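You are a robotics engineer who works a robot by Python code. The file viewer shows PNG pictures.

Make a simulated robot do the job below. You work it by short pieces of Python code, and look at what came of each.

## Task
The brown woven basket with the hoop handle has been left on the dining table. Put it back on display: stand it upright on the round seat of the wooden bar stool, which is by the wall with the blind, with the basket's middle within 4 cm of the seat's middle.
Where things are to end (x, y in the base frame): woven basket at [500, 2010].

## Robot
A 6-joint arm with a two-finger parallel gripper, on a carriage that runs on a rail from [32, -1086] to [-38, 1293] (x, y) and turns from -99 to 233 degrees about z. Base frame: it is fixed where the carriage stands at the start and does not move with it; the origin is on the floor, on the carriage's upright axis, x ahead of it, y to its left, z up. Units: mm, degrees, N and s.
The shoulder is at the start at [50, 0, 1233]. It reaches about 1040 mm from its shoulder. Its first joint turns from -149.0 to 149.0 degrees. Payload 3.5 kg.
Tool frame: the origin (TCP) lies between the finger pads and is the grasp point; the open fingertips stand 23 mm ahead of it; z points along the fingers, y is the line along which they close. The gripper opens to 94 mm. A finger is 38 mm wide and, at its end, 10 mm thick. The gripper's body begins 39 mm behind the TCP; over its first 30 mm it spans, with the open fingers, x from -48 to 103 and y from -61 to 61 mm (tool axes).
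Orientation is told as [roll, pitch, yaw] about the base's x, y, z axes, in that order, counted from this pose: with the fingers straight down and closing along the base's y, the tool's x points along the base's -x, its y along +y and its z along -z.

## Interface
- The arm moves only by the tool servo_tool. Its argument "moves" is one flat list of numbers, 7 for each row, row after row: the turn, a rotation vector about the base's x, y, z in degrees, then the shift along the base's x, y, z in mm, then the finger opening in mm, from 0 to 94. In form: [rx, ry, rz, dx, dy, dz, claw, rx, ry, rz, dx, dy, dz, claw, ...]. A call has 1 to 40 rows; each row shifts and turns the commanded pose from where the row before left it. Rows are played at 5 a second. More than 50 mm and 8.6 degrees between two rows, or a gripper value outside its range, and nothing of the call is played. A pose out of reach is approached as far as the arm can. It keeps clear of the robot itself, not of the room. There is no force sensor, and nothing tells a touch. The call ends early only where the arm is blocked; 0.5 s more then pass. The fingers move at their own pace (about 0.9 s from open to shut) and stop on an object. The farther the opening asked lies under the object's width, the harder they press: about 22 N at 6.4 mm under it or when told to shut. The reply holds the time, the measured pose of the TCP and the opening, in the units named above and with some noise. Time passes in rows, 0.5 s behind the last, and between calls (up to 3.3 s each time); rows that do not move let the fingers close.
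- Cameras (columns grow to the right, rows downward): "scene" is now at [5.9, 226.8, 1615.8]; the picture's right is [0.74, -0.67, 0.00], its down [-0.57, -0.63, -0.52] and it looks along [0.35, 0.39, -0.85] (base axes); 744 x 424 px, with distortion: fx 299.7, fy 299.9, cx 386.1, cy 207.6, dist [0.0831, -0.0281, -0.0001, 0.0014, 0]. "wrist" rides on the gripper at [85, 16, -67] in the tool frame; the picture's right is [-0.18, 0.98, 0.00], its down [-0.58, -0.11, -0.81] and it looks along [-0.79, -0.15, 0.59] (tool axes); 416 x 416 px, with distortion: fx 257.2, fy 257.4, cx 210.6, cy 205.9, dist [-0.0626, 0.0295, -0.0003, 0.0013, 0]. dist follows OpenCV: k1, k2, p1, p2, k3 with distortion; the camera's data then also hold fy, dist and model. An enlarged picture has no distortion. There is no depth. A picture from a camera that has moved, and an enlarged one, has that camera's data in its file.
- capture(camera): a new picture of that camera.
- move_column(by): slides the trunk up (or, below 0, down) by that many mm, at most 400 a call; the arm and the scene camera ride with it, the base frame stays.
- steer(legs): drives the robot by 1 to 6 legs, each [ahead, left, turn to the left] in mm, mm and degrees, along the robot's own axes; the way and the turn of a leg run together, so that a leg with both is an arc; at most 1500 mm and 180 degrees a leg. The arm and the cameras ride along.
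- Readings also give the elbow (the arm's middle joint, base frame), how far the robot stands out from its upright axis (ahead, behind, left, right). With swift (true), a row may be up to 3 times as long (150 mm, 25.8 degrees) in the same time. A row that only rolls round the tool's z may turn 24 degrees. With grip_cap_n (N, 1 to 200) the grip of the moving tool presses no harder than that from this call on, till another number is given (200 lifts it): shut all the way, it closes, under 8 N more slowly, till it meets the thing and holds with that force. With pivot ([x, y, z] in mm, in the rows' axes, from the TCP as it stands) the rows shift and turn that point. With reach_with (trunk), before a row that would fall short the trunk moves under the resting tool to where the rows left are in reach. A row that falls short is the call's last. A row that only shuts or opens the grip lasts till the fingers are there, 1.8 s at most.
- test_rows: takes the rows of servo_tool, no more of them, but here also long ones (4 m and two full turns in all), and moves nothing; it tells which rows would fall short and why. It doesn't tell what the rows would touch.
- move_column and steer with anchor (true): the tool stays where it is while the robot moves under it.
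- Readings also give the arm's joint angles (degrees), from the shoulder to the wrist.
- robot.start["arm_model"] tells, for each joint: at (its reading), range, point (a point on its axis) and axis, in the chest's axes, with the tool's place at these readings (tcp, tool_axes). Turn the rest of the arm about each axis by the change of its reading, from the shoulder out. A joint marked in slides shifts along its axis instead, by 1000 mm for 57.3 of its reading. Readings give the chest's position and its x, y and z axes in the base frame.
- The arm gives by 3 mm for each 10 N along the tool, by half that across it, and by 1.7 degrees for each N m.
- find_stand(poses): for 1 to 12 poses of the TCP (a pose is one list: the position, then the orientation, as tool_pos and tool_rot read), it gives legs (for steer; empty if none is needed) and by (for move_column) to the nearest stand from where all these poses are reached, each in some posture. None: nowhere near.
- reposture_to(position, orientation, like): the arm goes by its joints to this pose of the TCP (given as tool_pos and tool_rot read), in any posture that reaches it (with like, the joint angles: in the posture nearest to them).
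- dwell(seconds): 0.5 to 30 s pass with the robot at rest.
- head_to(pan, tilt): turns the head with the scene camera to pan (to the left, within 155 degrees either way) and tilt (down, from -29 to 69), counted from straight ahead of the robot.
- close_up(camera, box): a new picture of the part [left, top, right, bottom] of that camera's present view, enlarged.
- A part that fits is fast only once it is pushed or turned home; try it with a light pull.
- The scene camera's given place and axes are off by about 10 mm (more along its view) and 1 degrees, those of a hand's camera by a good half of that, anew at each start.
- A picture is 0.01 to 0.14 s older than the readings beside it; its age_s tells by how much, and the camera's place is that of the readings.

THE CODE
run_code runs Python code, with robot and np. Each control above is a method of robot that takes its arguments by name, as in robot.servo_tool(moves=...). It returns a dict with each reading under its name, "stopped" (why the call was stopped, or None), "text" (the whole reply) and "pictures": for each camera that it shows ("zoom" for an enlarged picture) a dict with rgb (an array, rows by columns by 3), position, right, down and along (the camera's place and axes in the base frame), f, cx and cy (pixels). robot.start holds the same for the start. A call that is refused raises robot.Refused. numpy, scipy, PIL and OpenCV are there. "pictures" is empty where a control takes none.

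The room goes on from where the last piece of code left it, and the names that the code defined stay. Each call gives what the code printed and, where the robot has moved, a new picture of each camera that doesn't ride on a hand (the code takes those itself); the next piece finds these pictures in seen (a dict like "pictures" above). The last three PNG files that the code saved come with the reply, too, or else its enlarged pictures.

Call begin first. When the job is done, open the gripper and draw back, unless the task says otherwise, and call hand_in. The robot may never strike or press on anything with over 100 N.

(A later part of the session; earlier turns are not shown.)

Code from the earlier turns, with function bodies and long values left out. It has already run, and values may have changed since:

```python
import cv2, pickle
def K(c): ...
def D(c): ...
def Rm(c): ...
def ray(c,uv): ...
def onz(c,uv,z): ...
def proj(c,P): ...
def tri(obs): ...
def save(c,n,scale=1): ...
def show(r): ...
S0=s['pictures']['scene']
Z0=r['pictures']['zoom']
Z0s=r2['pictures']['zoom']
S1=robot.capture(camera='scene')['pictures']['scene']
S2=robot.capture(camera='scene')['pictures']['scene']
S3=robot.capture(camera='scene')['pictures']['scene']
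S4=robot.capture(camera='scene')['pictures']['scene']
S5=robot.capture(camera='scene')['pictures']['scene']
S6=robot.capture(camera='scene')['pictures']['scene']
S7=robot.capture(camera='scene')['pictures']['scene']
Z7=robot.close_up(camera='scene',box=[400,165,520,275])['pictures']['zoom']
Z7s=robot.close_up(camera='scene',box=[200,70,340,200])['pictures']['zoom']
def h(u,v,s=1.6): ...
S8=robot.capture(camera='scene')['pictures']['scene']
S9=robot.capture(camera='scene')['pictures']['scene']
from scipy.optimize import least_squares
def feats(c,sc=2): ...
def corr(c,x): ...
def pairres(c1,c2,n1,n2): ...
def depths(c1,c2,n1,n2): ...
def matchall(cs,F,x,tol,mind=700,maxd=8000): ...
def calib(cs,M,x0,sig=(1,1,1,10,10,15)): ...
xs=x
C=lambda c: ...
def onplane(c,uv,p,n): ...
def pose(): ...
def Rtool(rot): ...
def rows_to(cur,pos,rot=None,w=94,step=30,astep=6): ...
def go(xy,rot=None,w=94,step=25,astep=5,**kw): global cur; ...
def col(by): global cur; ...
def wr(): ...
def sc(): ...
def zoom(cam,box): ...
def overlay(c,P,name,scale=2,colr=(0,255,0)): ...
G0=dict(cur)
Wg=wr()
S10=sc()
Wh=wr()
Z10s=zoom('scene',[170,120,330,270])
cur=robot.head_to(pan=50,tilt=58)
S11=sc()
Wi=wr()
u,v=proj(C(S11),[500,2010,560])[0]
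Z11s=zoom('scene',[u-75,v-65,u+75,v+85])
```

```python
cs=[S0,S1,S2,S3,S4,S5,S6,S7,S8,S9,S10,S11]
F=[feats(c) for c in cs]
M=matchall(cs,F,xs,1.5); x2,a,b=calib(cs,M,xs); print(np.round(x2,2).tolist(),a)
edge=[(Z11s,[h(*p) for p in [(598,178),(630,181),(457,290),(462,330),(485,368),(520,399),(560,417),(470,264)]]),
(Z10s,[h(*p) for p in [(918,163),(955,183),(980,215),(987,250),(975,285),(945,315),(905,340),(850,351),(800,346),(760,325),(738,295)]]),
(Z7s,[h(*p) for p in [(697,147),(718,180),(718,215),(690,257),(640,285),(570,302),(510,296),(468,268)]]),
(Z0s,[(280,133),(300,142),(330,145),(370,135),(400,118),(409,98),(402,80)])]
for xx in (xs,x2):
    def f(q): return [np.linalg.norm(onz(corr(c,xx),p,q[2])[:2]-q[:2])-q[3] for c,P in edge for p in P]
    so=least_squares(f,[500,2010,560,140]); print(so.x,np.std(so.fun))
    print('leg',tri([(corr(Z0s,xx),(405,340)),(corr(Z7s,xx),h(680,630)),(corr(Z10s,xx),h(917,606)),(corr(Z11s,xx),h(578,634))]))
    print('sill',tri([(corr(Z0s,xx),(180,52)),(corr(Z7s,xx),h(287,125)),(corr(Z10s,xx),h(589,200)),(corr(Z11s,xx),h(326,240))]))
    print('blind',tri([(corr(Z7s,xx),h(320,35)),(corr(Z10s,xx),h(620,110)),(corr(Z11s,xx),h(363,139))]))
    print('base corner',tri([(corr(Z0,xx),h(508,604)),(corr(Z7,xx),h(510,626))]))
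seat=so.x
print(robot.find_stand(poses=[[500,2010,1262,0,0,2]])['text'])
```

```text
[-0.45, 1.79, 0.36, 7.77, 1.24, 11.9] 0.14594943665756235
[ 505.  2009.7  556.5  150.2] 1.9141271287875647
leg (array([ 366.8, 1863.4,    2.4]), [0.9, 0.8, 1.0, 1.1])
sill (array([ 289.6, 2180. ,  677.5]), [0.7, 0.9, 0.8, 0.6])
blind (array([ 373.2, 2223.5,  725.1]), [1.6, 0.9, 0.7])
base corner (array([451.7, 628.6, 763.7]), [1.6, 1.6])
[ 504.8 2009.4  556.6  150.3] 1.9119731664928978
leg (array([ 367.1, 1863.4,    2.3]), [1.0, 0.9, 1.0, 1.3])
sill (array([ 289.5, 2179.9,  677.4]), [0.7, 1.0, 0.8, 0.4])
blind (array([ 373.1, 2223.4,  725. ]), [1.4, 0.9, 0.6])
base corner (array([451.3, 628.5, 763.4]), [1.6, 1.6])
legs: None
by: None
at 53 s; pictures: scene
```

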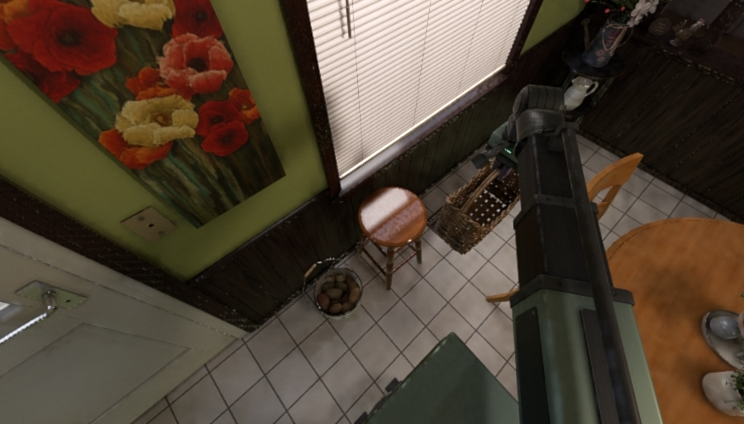

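```python
cur=robot.steer(legs=[[0,20,0],[0,0,28]]); show(cur)
m=rows_to(cur,[502,2009,cur['tool_pos'][2]],[0,0,2],w=0,step=15,astep=2)
print(len(m)//7,robot.test_rows(moves=m)['text'])
cur=robot.head_to(pan=25,tilt=58)
save(wr(),'a.png',2)
```

```text
{'stopped': None, 'clock': 55.2, 'tool_pos': [242.9, 1869.2, 1263.5], 'tool_rot': [0.0, -0.2, 29.4], 'width': 9.1, 'joint angles': [-39.2, 0.0, 5.6, 6.1, -0.2, -89.8, 37.6], 'elbow': [204.2, 1776.9, 1434.9], 'trunk travel left (down, up)': [-960.0, 10.0], 'robot x, y, heading': [-38.7, 1290.2, 27.9], 'stands out': [571.0, 1251.0, 434.0, 2374.0], 'chest position': [-37.8, 1288.9, 1434.9], 'chest axes': [[0.884, 0.4675, 0.0002], [-0.4675, 0.884, -0.0003], [-0.0003, 0.0001, 1.0]], 'head pan, tilt': [50.0, 58.0]}
20 every row is in reach
at 56 s; pictures: scene, a.png
```

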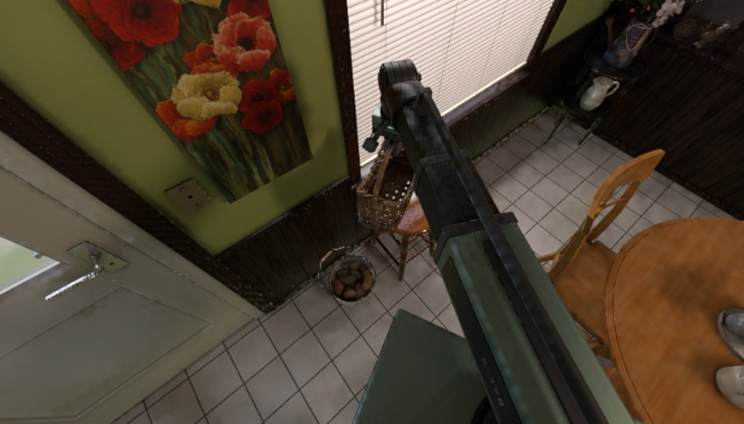

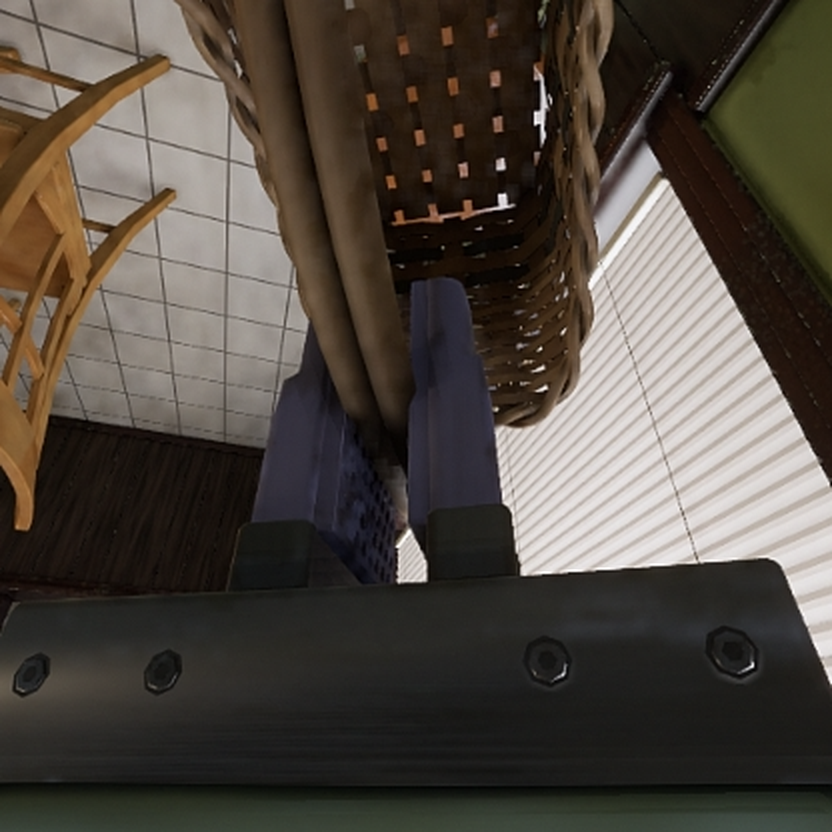

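```python
go([502,2009],[0,0,2],w=0,step=15,astep=2)
col(-200)
save(wr(),'a.png',2)
S12=sc(); u,v=proj(C(S12),[500,2010,720])[0]; print(u,v)
Z12=zoom('scene',[u-90,v-70,u+90,v+70]); save(Z12,'b.png',1.6); print(cur['text'])
```

```text
go None [501.1, 2007.4, 1264.0] [-0.2, -0.1, 2.1] 9.1 [-26.8, 0.0, 12.8, 13.2, -0.2, -90.1, 52.6]
col None [501.3, 2007.6, 1062.7] [-0.2, -0.1, 2.1] 9.1 [-38.4, 1290.0, 1235.9]
416.88034019191616 154.6461120075645
clock: 64.2
tool_pos: [501.3, 2007.6, 1062.7]
tool_rot: [-0.2, -0.1, 2.1]
width: 9.1
joint angles: [-26.7, 0.0, 12.8, 13.2, -0.2, -90.1, 52.5]
elbow: [443.2, 1924.5, 1235.7]
trunk travel left (down, up): [-760.0, 210.0]
robot x, y, heading: [-38.7, 1290.2, 27.9]
stands out: [863.0, 1250.0, 463.0, 2375.0]
chest position: [-38.4, 1290.0, 1235.9]
chest axes: [[0.8841, 0.4672, -0.0001], [-0.4672, 0.8841, 0.0], [0.0001, 0.0001, 1.0]]
head pan, tilt: [25.0, 58.0]
at 64 s; pictures: scene, a.png, b.png
```

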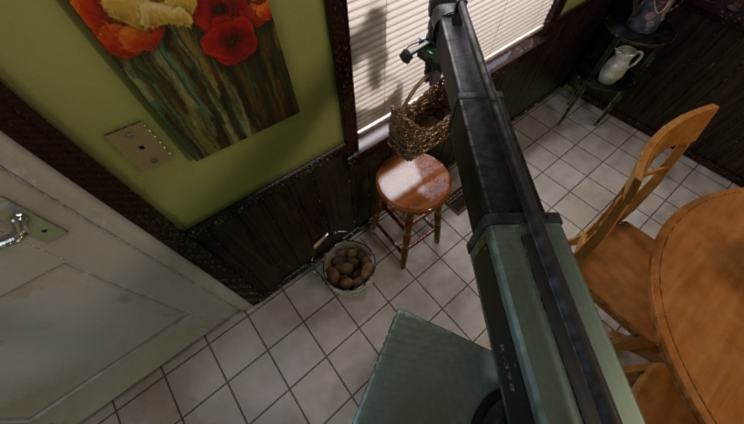

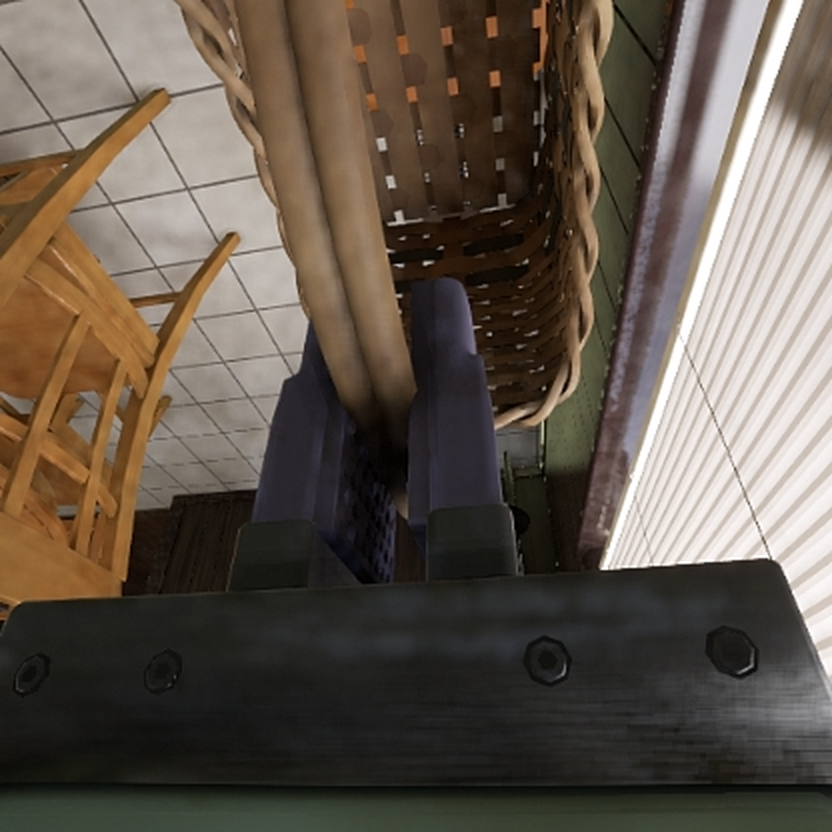

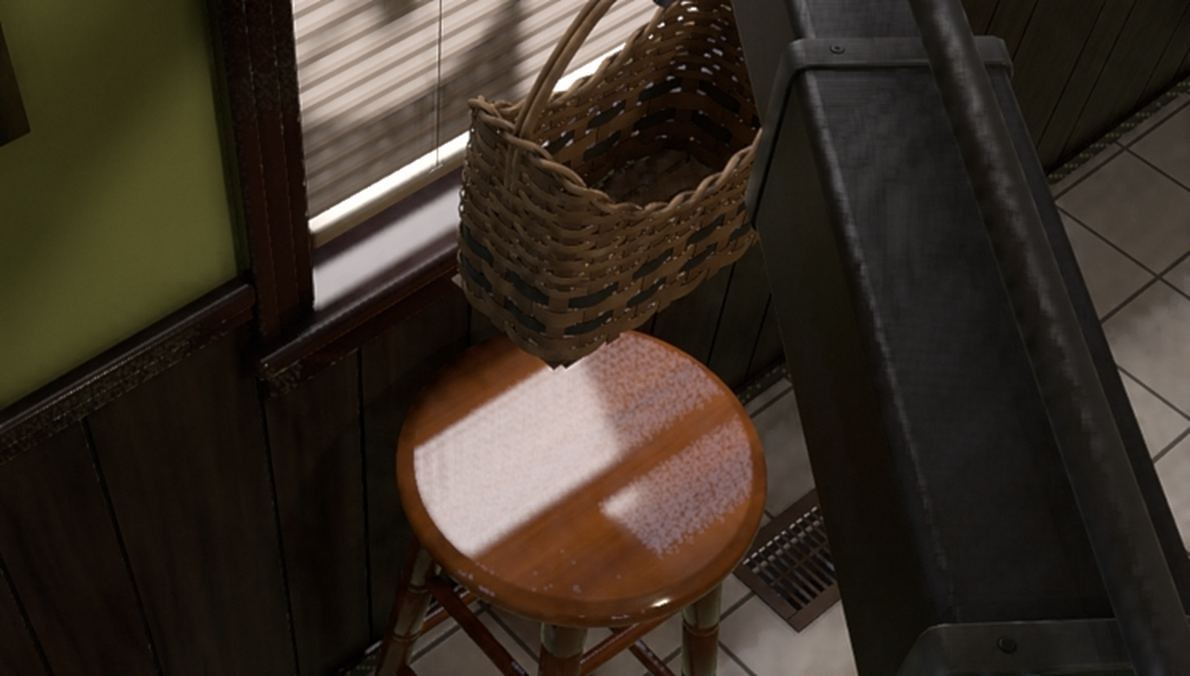

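```python
col(-130); col(-80)
save(wr(),'a.png',2)
S13=sc(); u,v=proj(C(S13),[490,2000,640])[0]; print(u,v)
Z13=zoom('scene',[u-80,v-60,u+80,v+60])
# basket base model in the tool frame, from the grasp
base0=np.array([[451.5,628.5,762],[444.4,736.2,762],[2*556.5-444.4,2*686-736.2,762],[2*556.5-451.5,2*686-628.5,762]])
Rg=Rtool(G0['tool_rot']); baseT=Rg.inv().apply(base0-np.array(G0['tool_pos']))
def basenow(): return Rtool(cur['tool_rot']).apply(baseT)+np.array(cur['tool_pos'])
circ=[[seat[0]+seat[3]*np.cos(a),seat[1]+seat[3]*np.sin(a),seat[2]] for a in np.linspace(0,2*np.pi,36)]
overlay(C(Z13),list(basenow())+circ,'b.png',1.6)
ed13=None
print(basenow())
```

```text
col None [501.3, 2007.6, 933.2] [-0.2, -0.1, 2.1] 9.1 [-39.1, 1289.2, 1104.9]
col None [501.9, 2007.8, 851.7] [-0.2, -0.1, 2.1] 9.1 [-37.1, 1288.6, 1025.8]
420.9168275280467 132.23600448579464
[[ 397.4 1949.4  600.6]
 [ 389.8 2057.   600.2]
 [ 614.5 1957.8  600.6]
 [ 606.8 2065.5  600.2]]
at 67 s; pictures: scene, a.png, b.png
```

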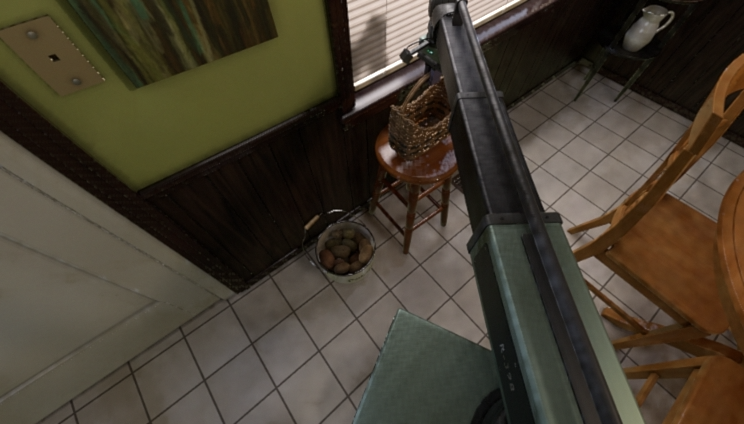

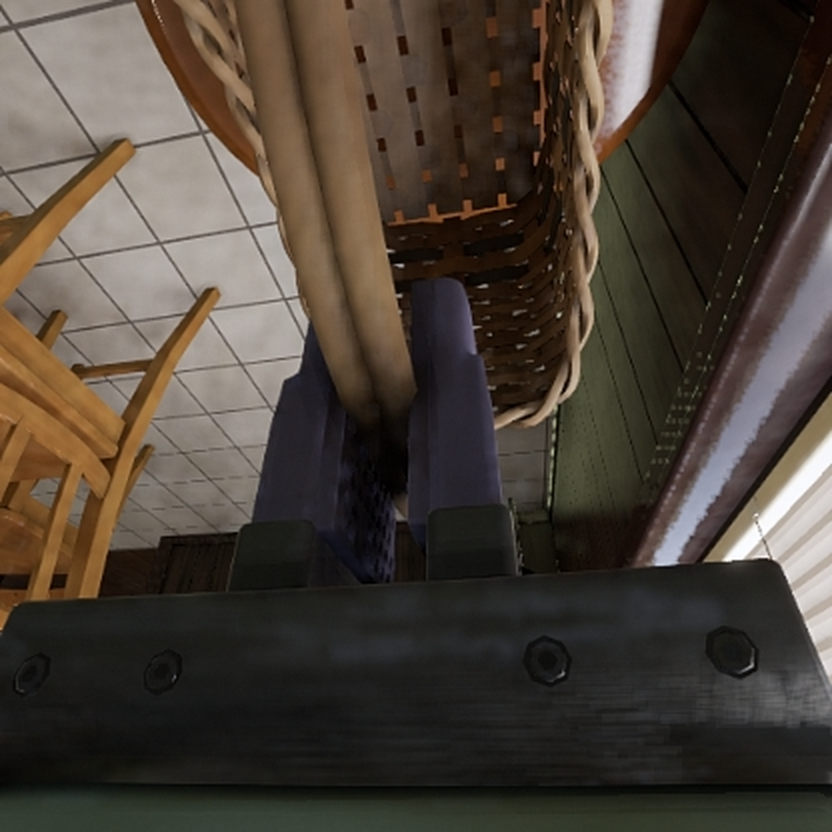

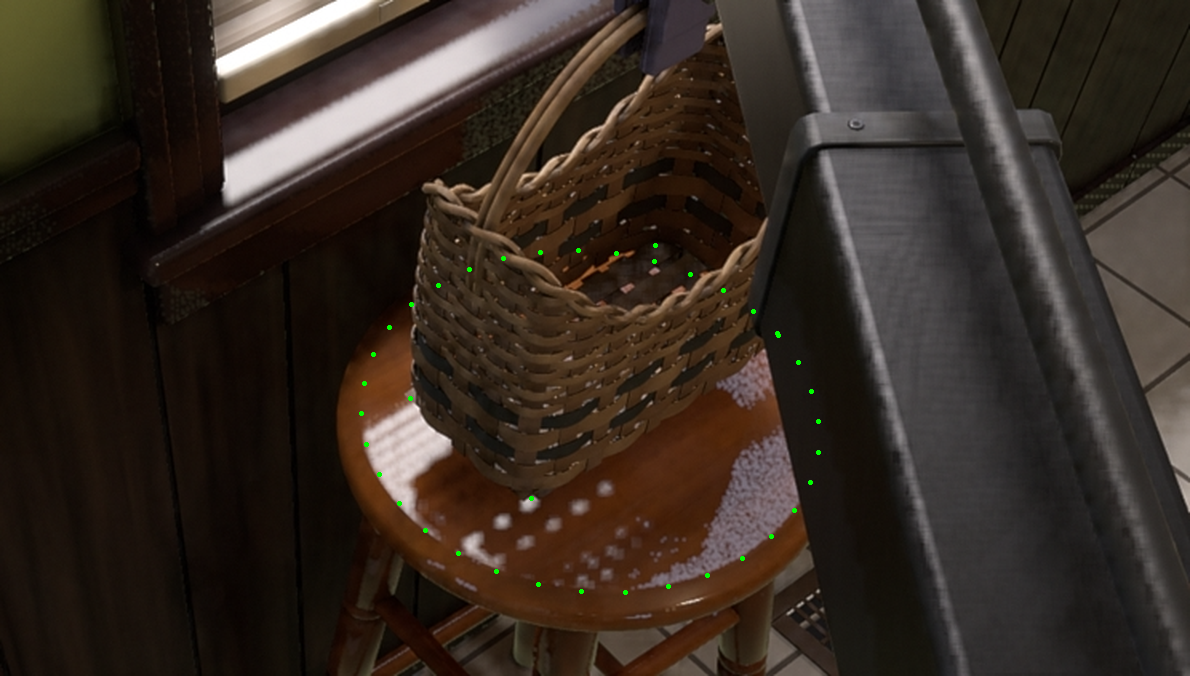

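```python
Wref=wr()
def shift(Wa,Wb):
    out=[]
    for (x0,y0,x1,y1) in [(195,112,280,165),(275,20,298,190),(120,10,185,130)]:
        a=cv2.cvtColor(Wa['rgb'],cv2.COLOR_RGB2GRAY).astype(np.float32); b=cv2.cvtColor(Wb['rgb'],cv2.COLOR_RGB2GRAY).astype(np.float32)
        a=cv2.GaussianBlur(a,(0,0),.8)-cv2.GaussianBlur(a,(0,0),5); b=cv2.GaussianBlur(b,(0,0),.8)-cv2.GaussianBlur(b,(0,0),5)
        t=a[y0:y1,x0:x1]; m=8
        res=cv2.matchTemplate(b[y0-m:y1+m,x0-m:x1+m],t,cv2.TM_CCOEFF_NORMED)
        res=cv2.resize(res,None,fx=10,fy=10,interpolation=cv2.INTER_CUBIC)
        _,mx,_,loc=cv2.minMaxLoc(res); out.append((round((loc[0]+.5)/10-.5-m,1),round((loc[1]+.5)/10-.5-m,1),round(mx,2)))
    return out
for d in (-20,-10,-5,-4):
    col(d); W=wr(); sh=shift(Wref,W); print(sh); Wref=W
    if max(abs(sh[0][0]),abs(sh[0][1]),abs(sh[1][0]))>0.8: break
save(W,'a.png',2)
Z14=zoom('scene',[370,100,460,170]); overlay(C(Z14),list(basenow())+circ,'b.png',1.6)
```

```text
col None [501.8, 2008.1, 832.7] [-0.2, -0.1, 2.1] 9.1 [-37.5, 1288.5, 1005.0]
[(0.1, -0.1, 0.95), (0.1, -0.1, 0.98), (0.4, 2.2, 0.77)]
col None [501.3, 2007.3, 823.0] [-0.2, -0.1, 2.1] 9.1 [-36.8, 1290.2, 995.1]
[(-0.1, -0.1, 0.96), (-0.1, -0.2, 0.99), (0.3, 1.6, 0.84)]
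col None [502.4, 2007.4, 818.7] [-0.2, -0.1, 2.1] 9.1 [-37.5, 1289.5, 991.4]
[(-0.1, 0.1, 0.97), (0.1, 0.2, 0.99), (0.2, 1.2, 0.94)]
col None [502.2, 2006.8, 815.0] [-0.2, -0.1, 2.1] 9.1 [-38.2, 1289.9, 987.3]
[(-0.2, 0.1, 0.97), (0.1, 0.1, 0.99), (0.1, 0.8, 0.95)]
at 70 s; pictures: scene, a.png, b.png
```

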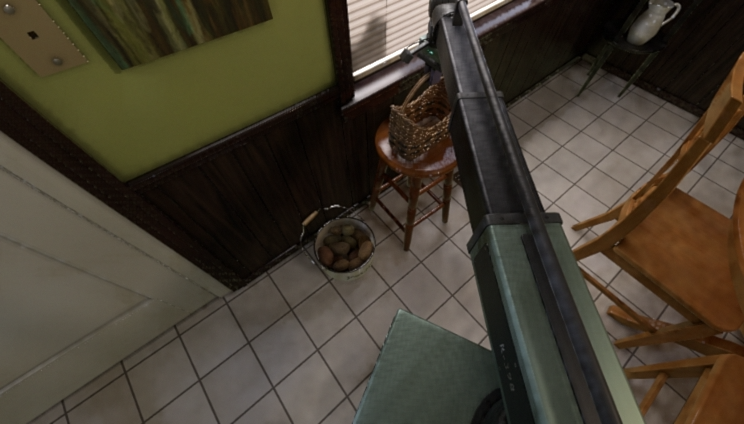

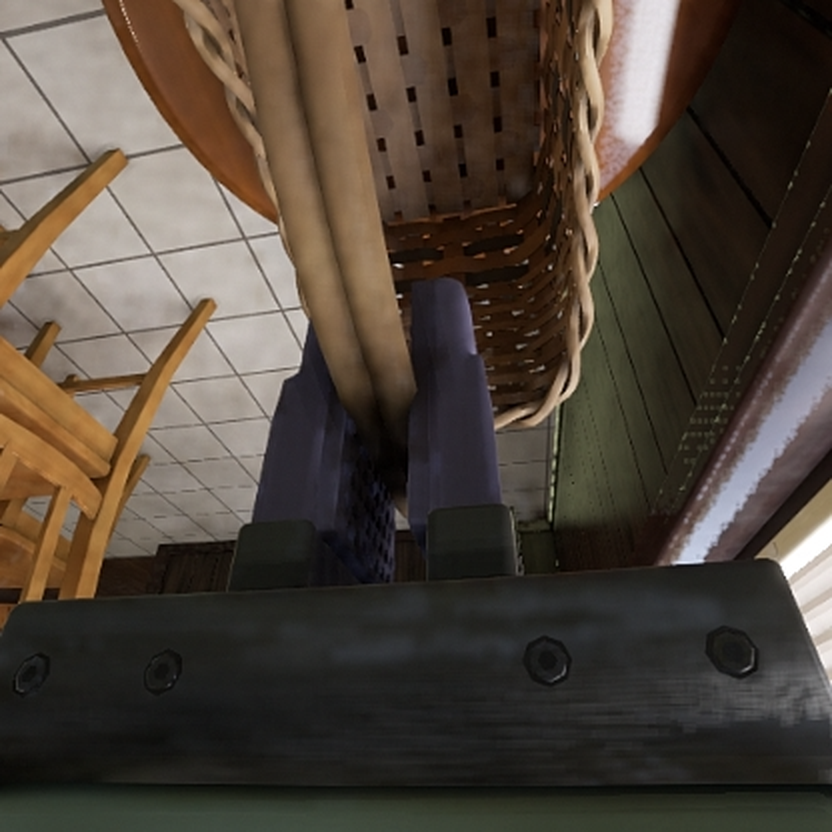

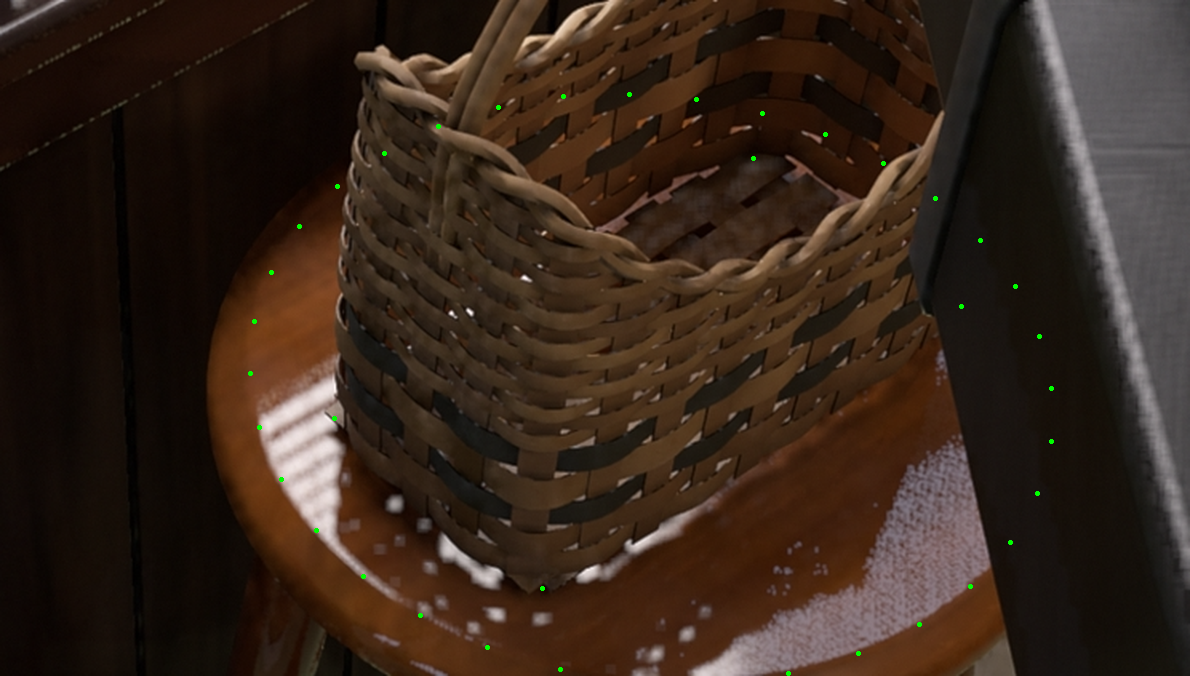

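```python
Wref0=Wref
for d in (-3,-3,-3):
    col(d); W=wr(); sh=shift(Wref0,W); print(sh); Wref=W
    if max(abs(sh[0][0]),abs(sh[0][1]),abs(sh[1][0]),abs(sh[1][1]))>0.7: break
save(W,'a.png',2)
Z15=zoom('scene',[370,100,460,170]); save(Z15,'b.png',1.6)
```

```text
col None [502.4, 2007.4, 811.4] [-0.2, -0.2, 2.1] 9.1 [-38.0, 1289.1, 984.1]
[(-0.2, 0.2, 0.95), (-0.7, 0.3, 0.99), (-0.3, 0.6, 0.97)]
col None [500.4, 2007.0, 809.4] [-0.1, -0.1, 2.1] 9.0 [-37.9, 1289.2, 981.8]
[(-0.8, 1.2, 0.76), (-1.8, 1.6, 0.93), (-2.3, 1.4, 0.89)]
at 72 s; pictures: scene, a.png, b.png
```

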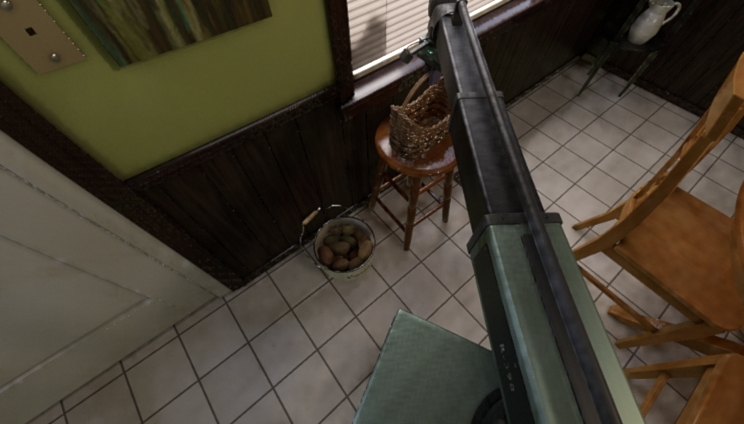

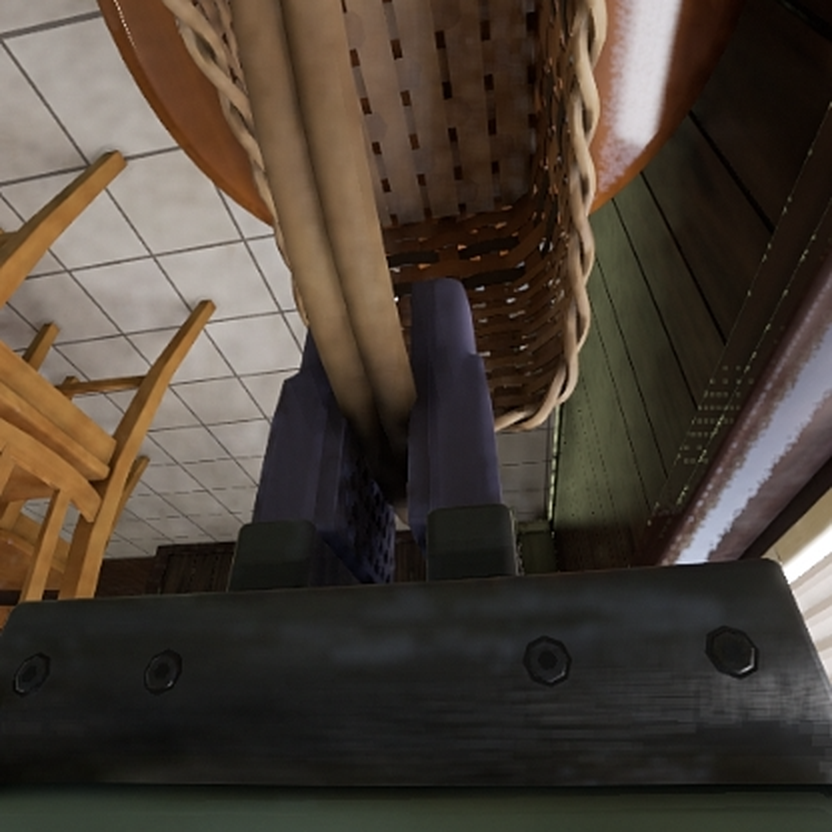

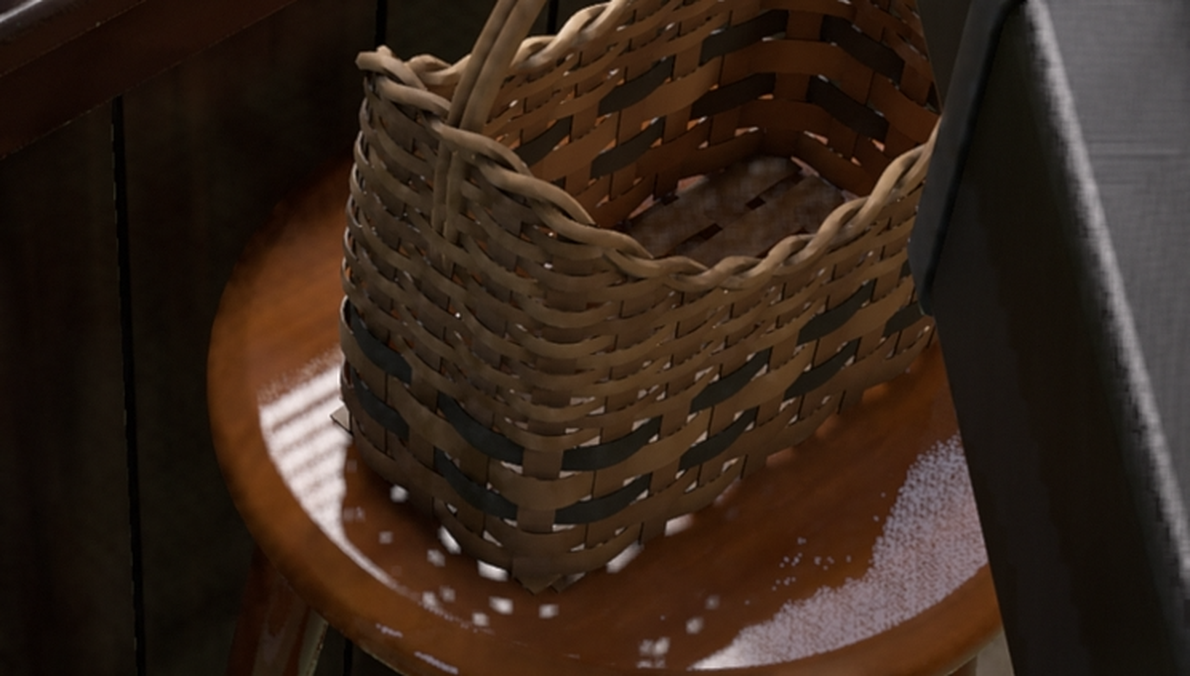

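```python
m=[]
for w in (13,13,17,21,26,32,45,60,75,75): m+=[0,0,0,0,0,0,w]
cur=robot.servo_tool(moves=m); show(cur)
cur=robot.dwell(seconds=1)
save(wr(),'a.png',2)
Z16=zoom('scene',[350,55,490,185]); save(Z16,'b.png',1.6)
```

```text
{'stopped': None, 'clock': 74.5, 'tool_pos': [501.0, 2007.1, 808.0], 'tool_rot': [-0.1, -0.2, 2.1], 'width': 75.3, 'joint angles': [-26.8, 0.0, 12.7, 13.2, -0.2, -89.9, 52.5], 'elbow': [443.6, 1923.9, 978.8], "joints allow a turn about the tool's z of": [120.0, -220.0], 'trunk travel left (down, up)': [-505.0, 465.0], 'robot x, y, heading': [-38.7, 1290.2, 27.9], 'stands out': [862.0, 1250.0, 463.0, 2375.0], 'chest position': [-37.0, 1289.1, 979.8], 'chest axes': [[0.8841, 0.4672, 0.0], [-0.4672, 0.8841, 0.0], [0.0, 0.0, 1.0]], 'head pan, tilt': [25.0, 58.0]}
at 76 s; pictures: scene, a.png, b.png
```

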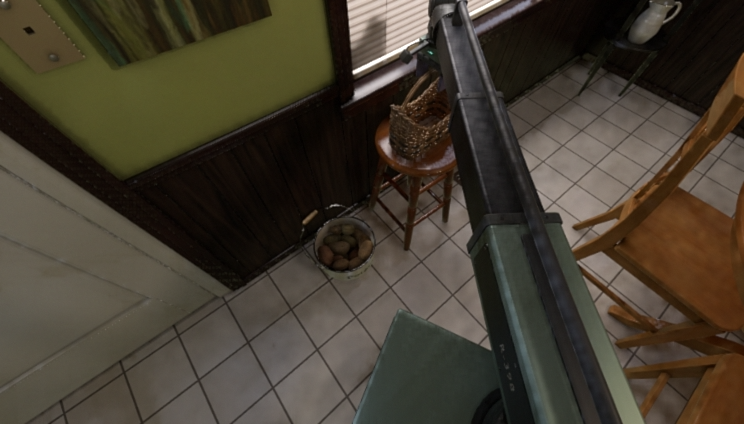

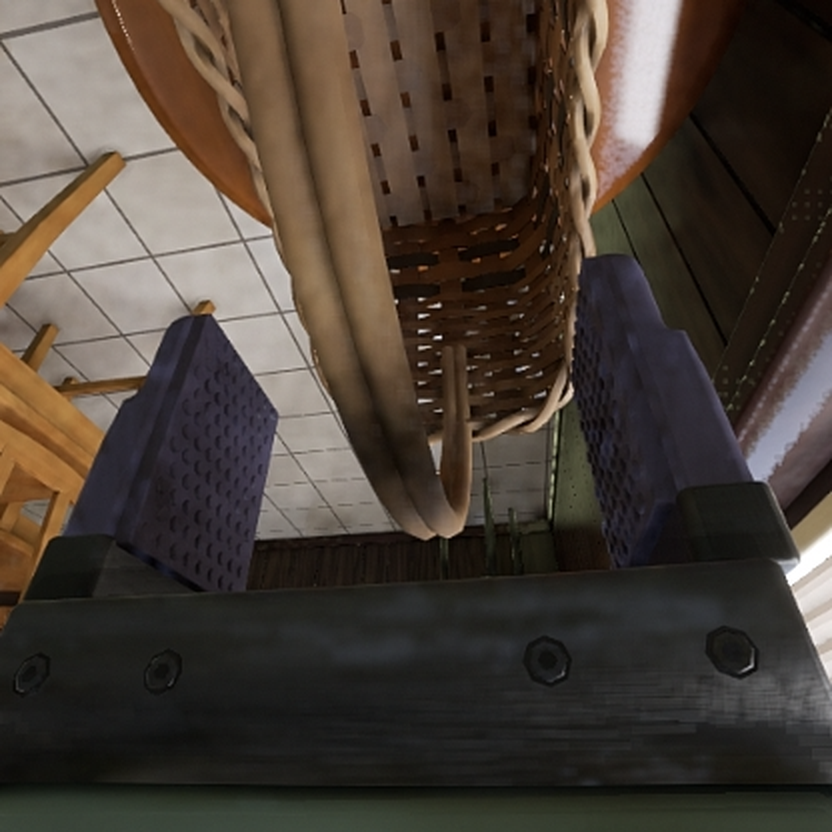

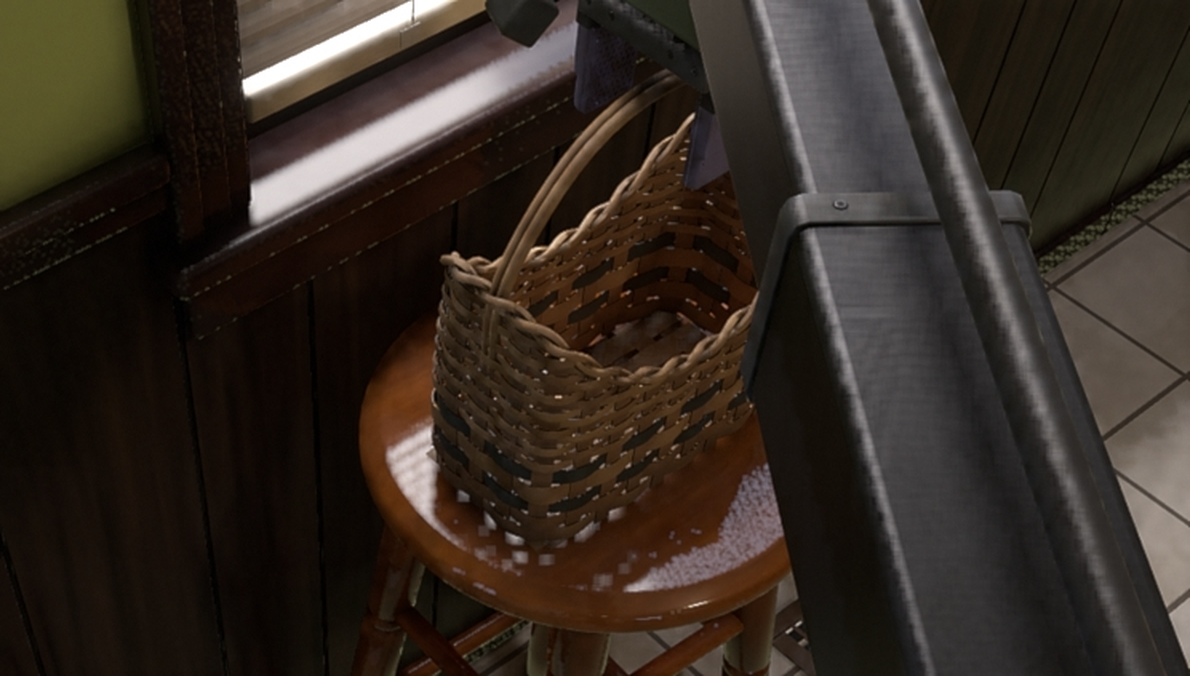

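```python
col(80); col(300)
go([300,1980],[0,0,2],w=94)
Wk=wr(); overlay(Wk,circ+[[500,2010,seat[2]]],'a.png',2)
go([400,1620],[0,0,2],w=94)
cur=robot.dwell(seconds=2)
S17=sc(); u,v=proj(C(S17),[500,2010,640])[0]
Z17=zoom('scene',[u-70,v-60,u+70,v+60]); save(Z17,'b.png',1.6)
cur=robot.head_to(pan=-50,tilt=50)
S18=sc(); save(S18,'c.png',1.6)
cur=robot.head_to(pan=20,tilt=55)
```

```text
col None [501.8, 2008.3, 887.7] [-0.1, -0.2, 2.1] 75.3 [-38.6, 1288.8, 1059.6]
col None [501.2, 2007.5, 1188.3] [-0.1, -0.2, 2.1] 75.3 [-37.4, 1289.5, 1360.4]
go None [298.6, 1981.7, 1187.6] [-0.1, -0.2, 2.1] 94.0 [-38.6, 0.0, 9.2, 9.6, -0.3, -89.9, 64.3]
go None [401.5, 1619.0, 1188.7] [0.2, -0.1, 1.7] 94.0 [-9.8, 0.0, 2.6, 3.0, 0.2, -89.8, 36.0]
at 92 s; pictures: scene, a.png, b.png, c.png
```

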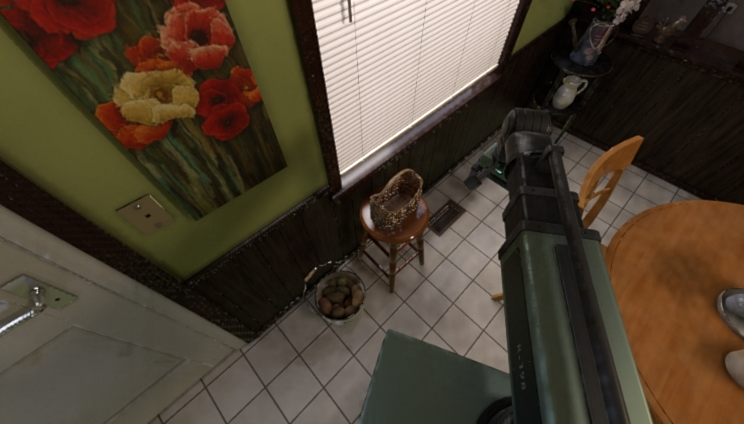

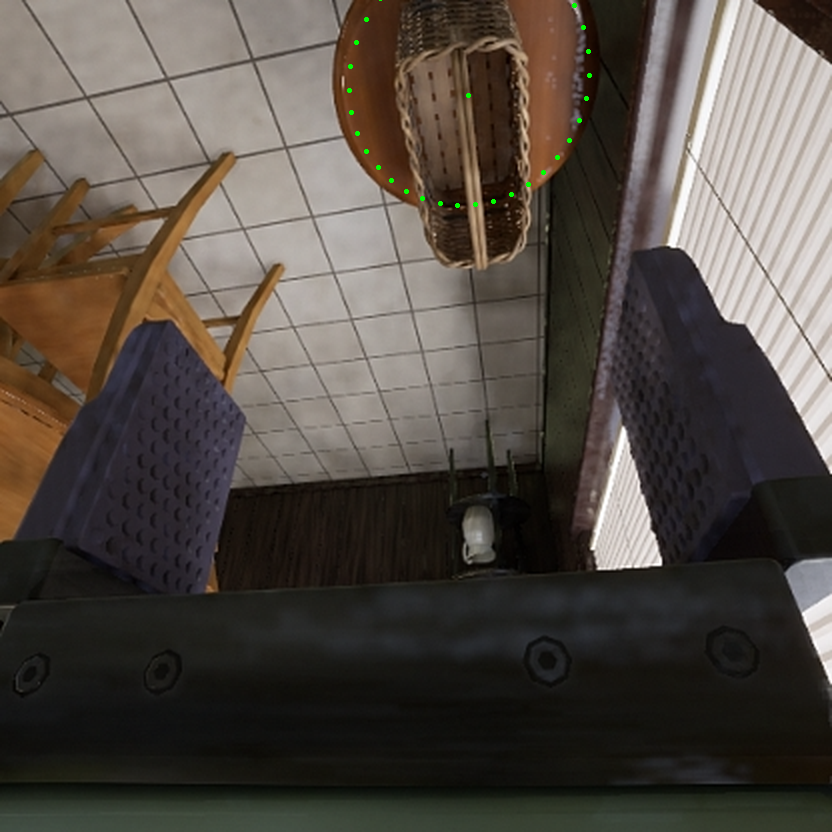

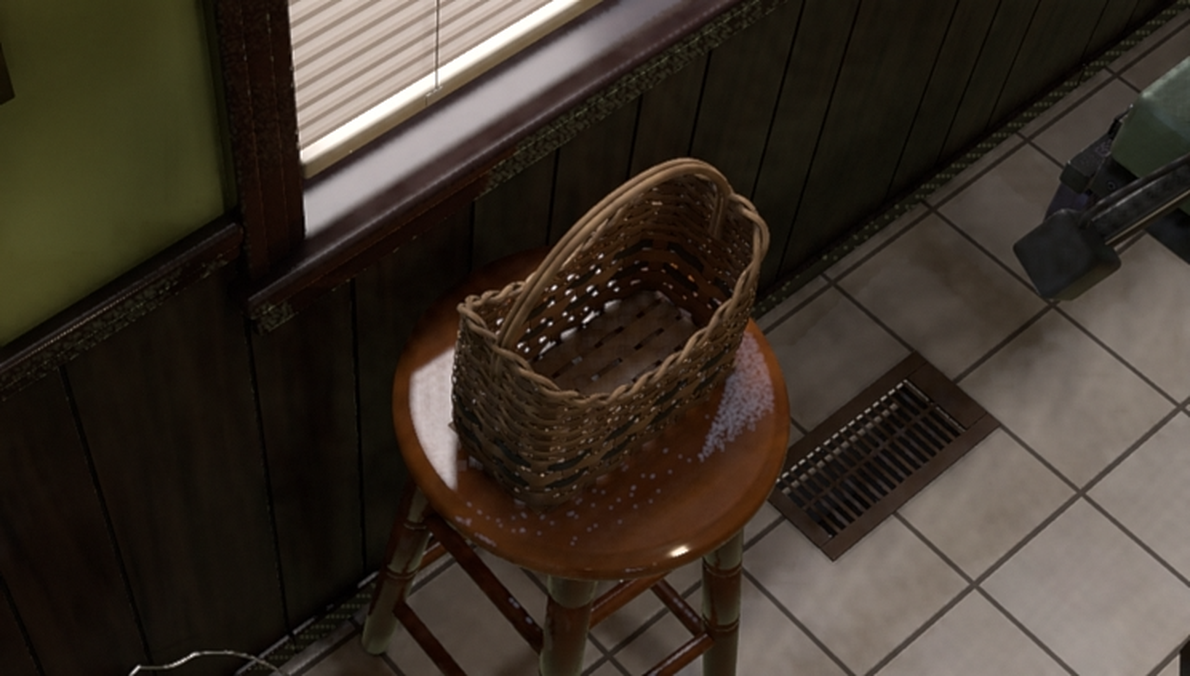

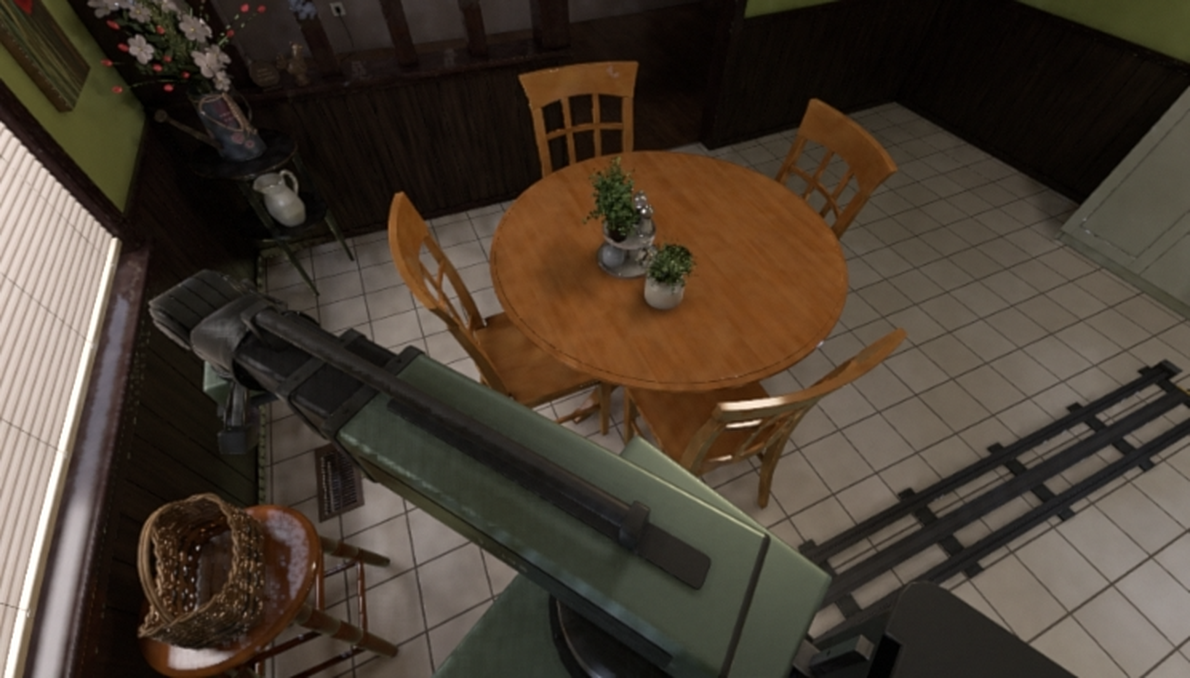

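```python
zr=930-762+558
a=onz(C(Z17),h(499,345),zr); b=onz(C(Z17),h(727,193),zr); print(a,b,(a+b)/2, seat[:2])
print('near root, two cameras',tri([(C(Z17),h(499,345)),(Wk,h(459,47,2))]))
print('base corners',onz(C(Z17),h(452,426),558),onz(C(Z17),h(540,508),558))
print('old places in the new picture',proj(C(S18),[[273,999,971],[302,557,953],[726.6,1450.5,976.5],[698,835,790],[367,1863,2]])*1.6)
```

```text
[ 391.4 2006.9  726. ] [ 622.5 2011.   726. ] [ 507.  2008.9  726. ] [ 504.8 2009.4]
near root, two cameras (array([ 384.6, 2000.2,  738.8]), [0.6, 0.6])
base corners [ 391.2 2055.2  558. ] [ 398.5 1951.4  558. ]
old places in the new picture [[721.3 405.6]
 [893.2 330.7]
 [429.7 305.5]
 [679.5 296.2]
 [395.3 652. ]]
at 92 s; pictures: none, as the robot has not moved
```

Request:
hand_in()

```text
Handed in.
```

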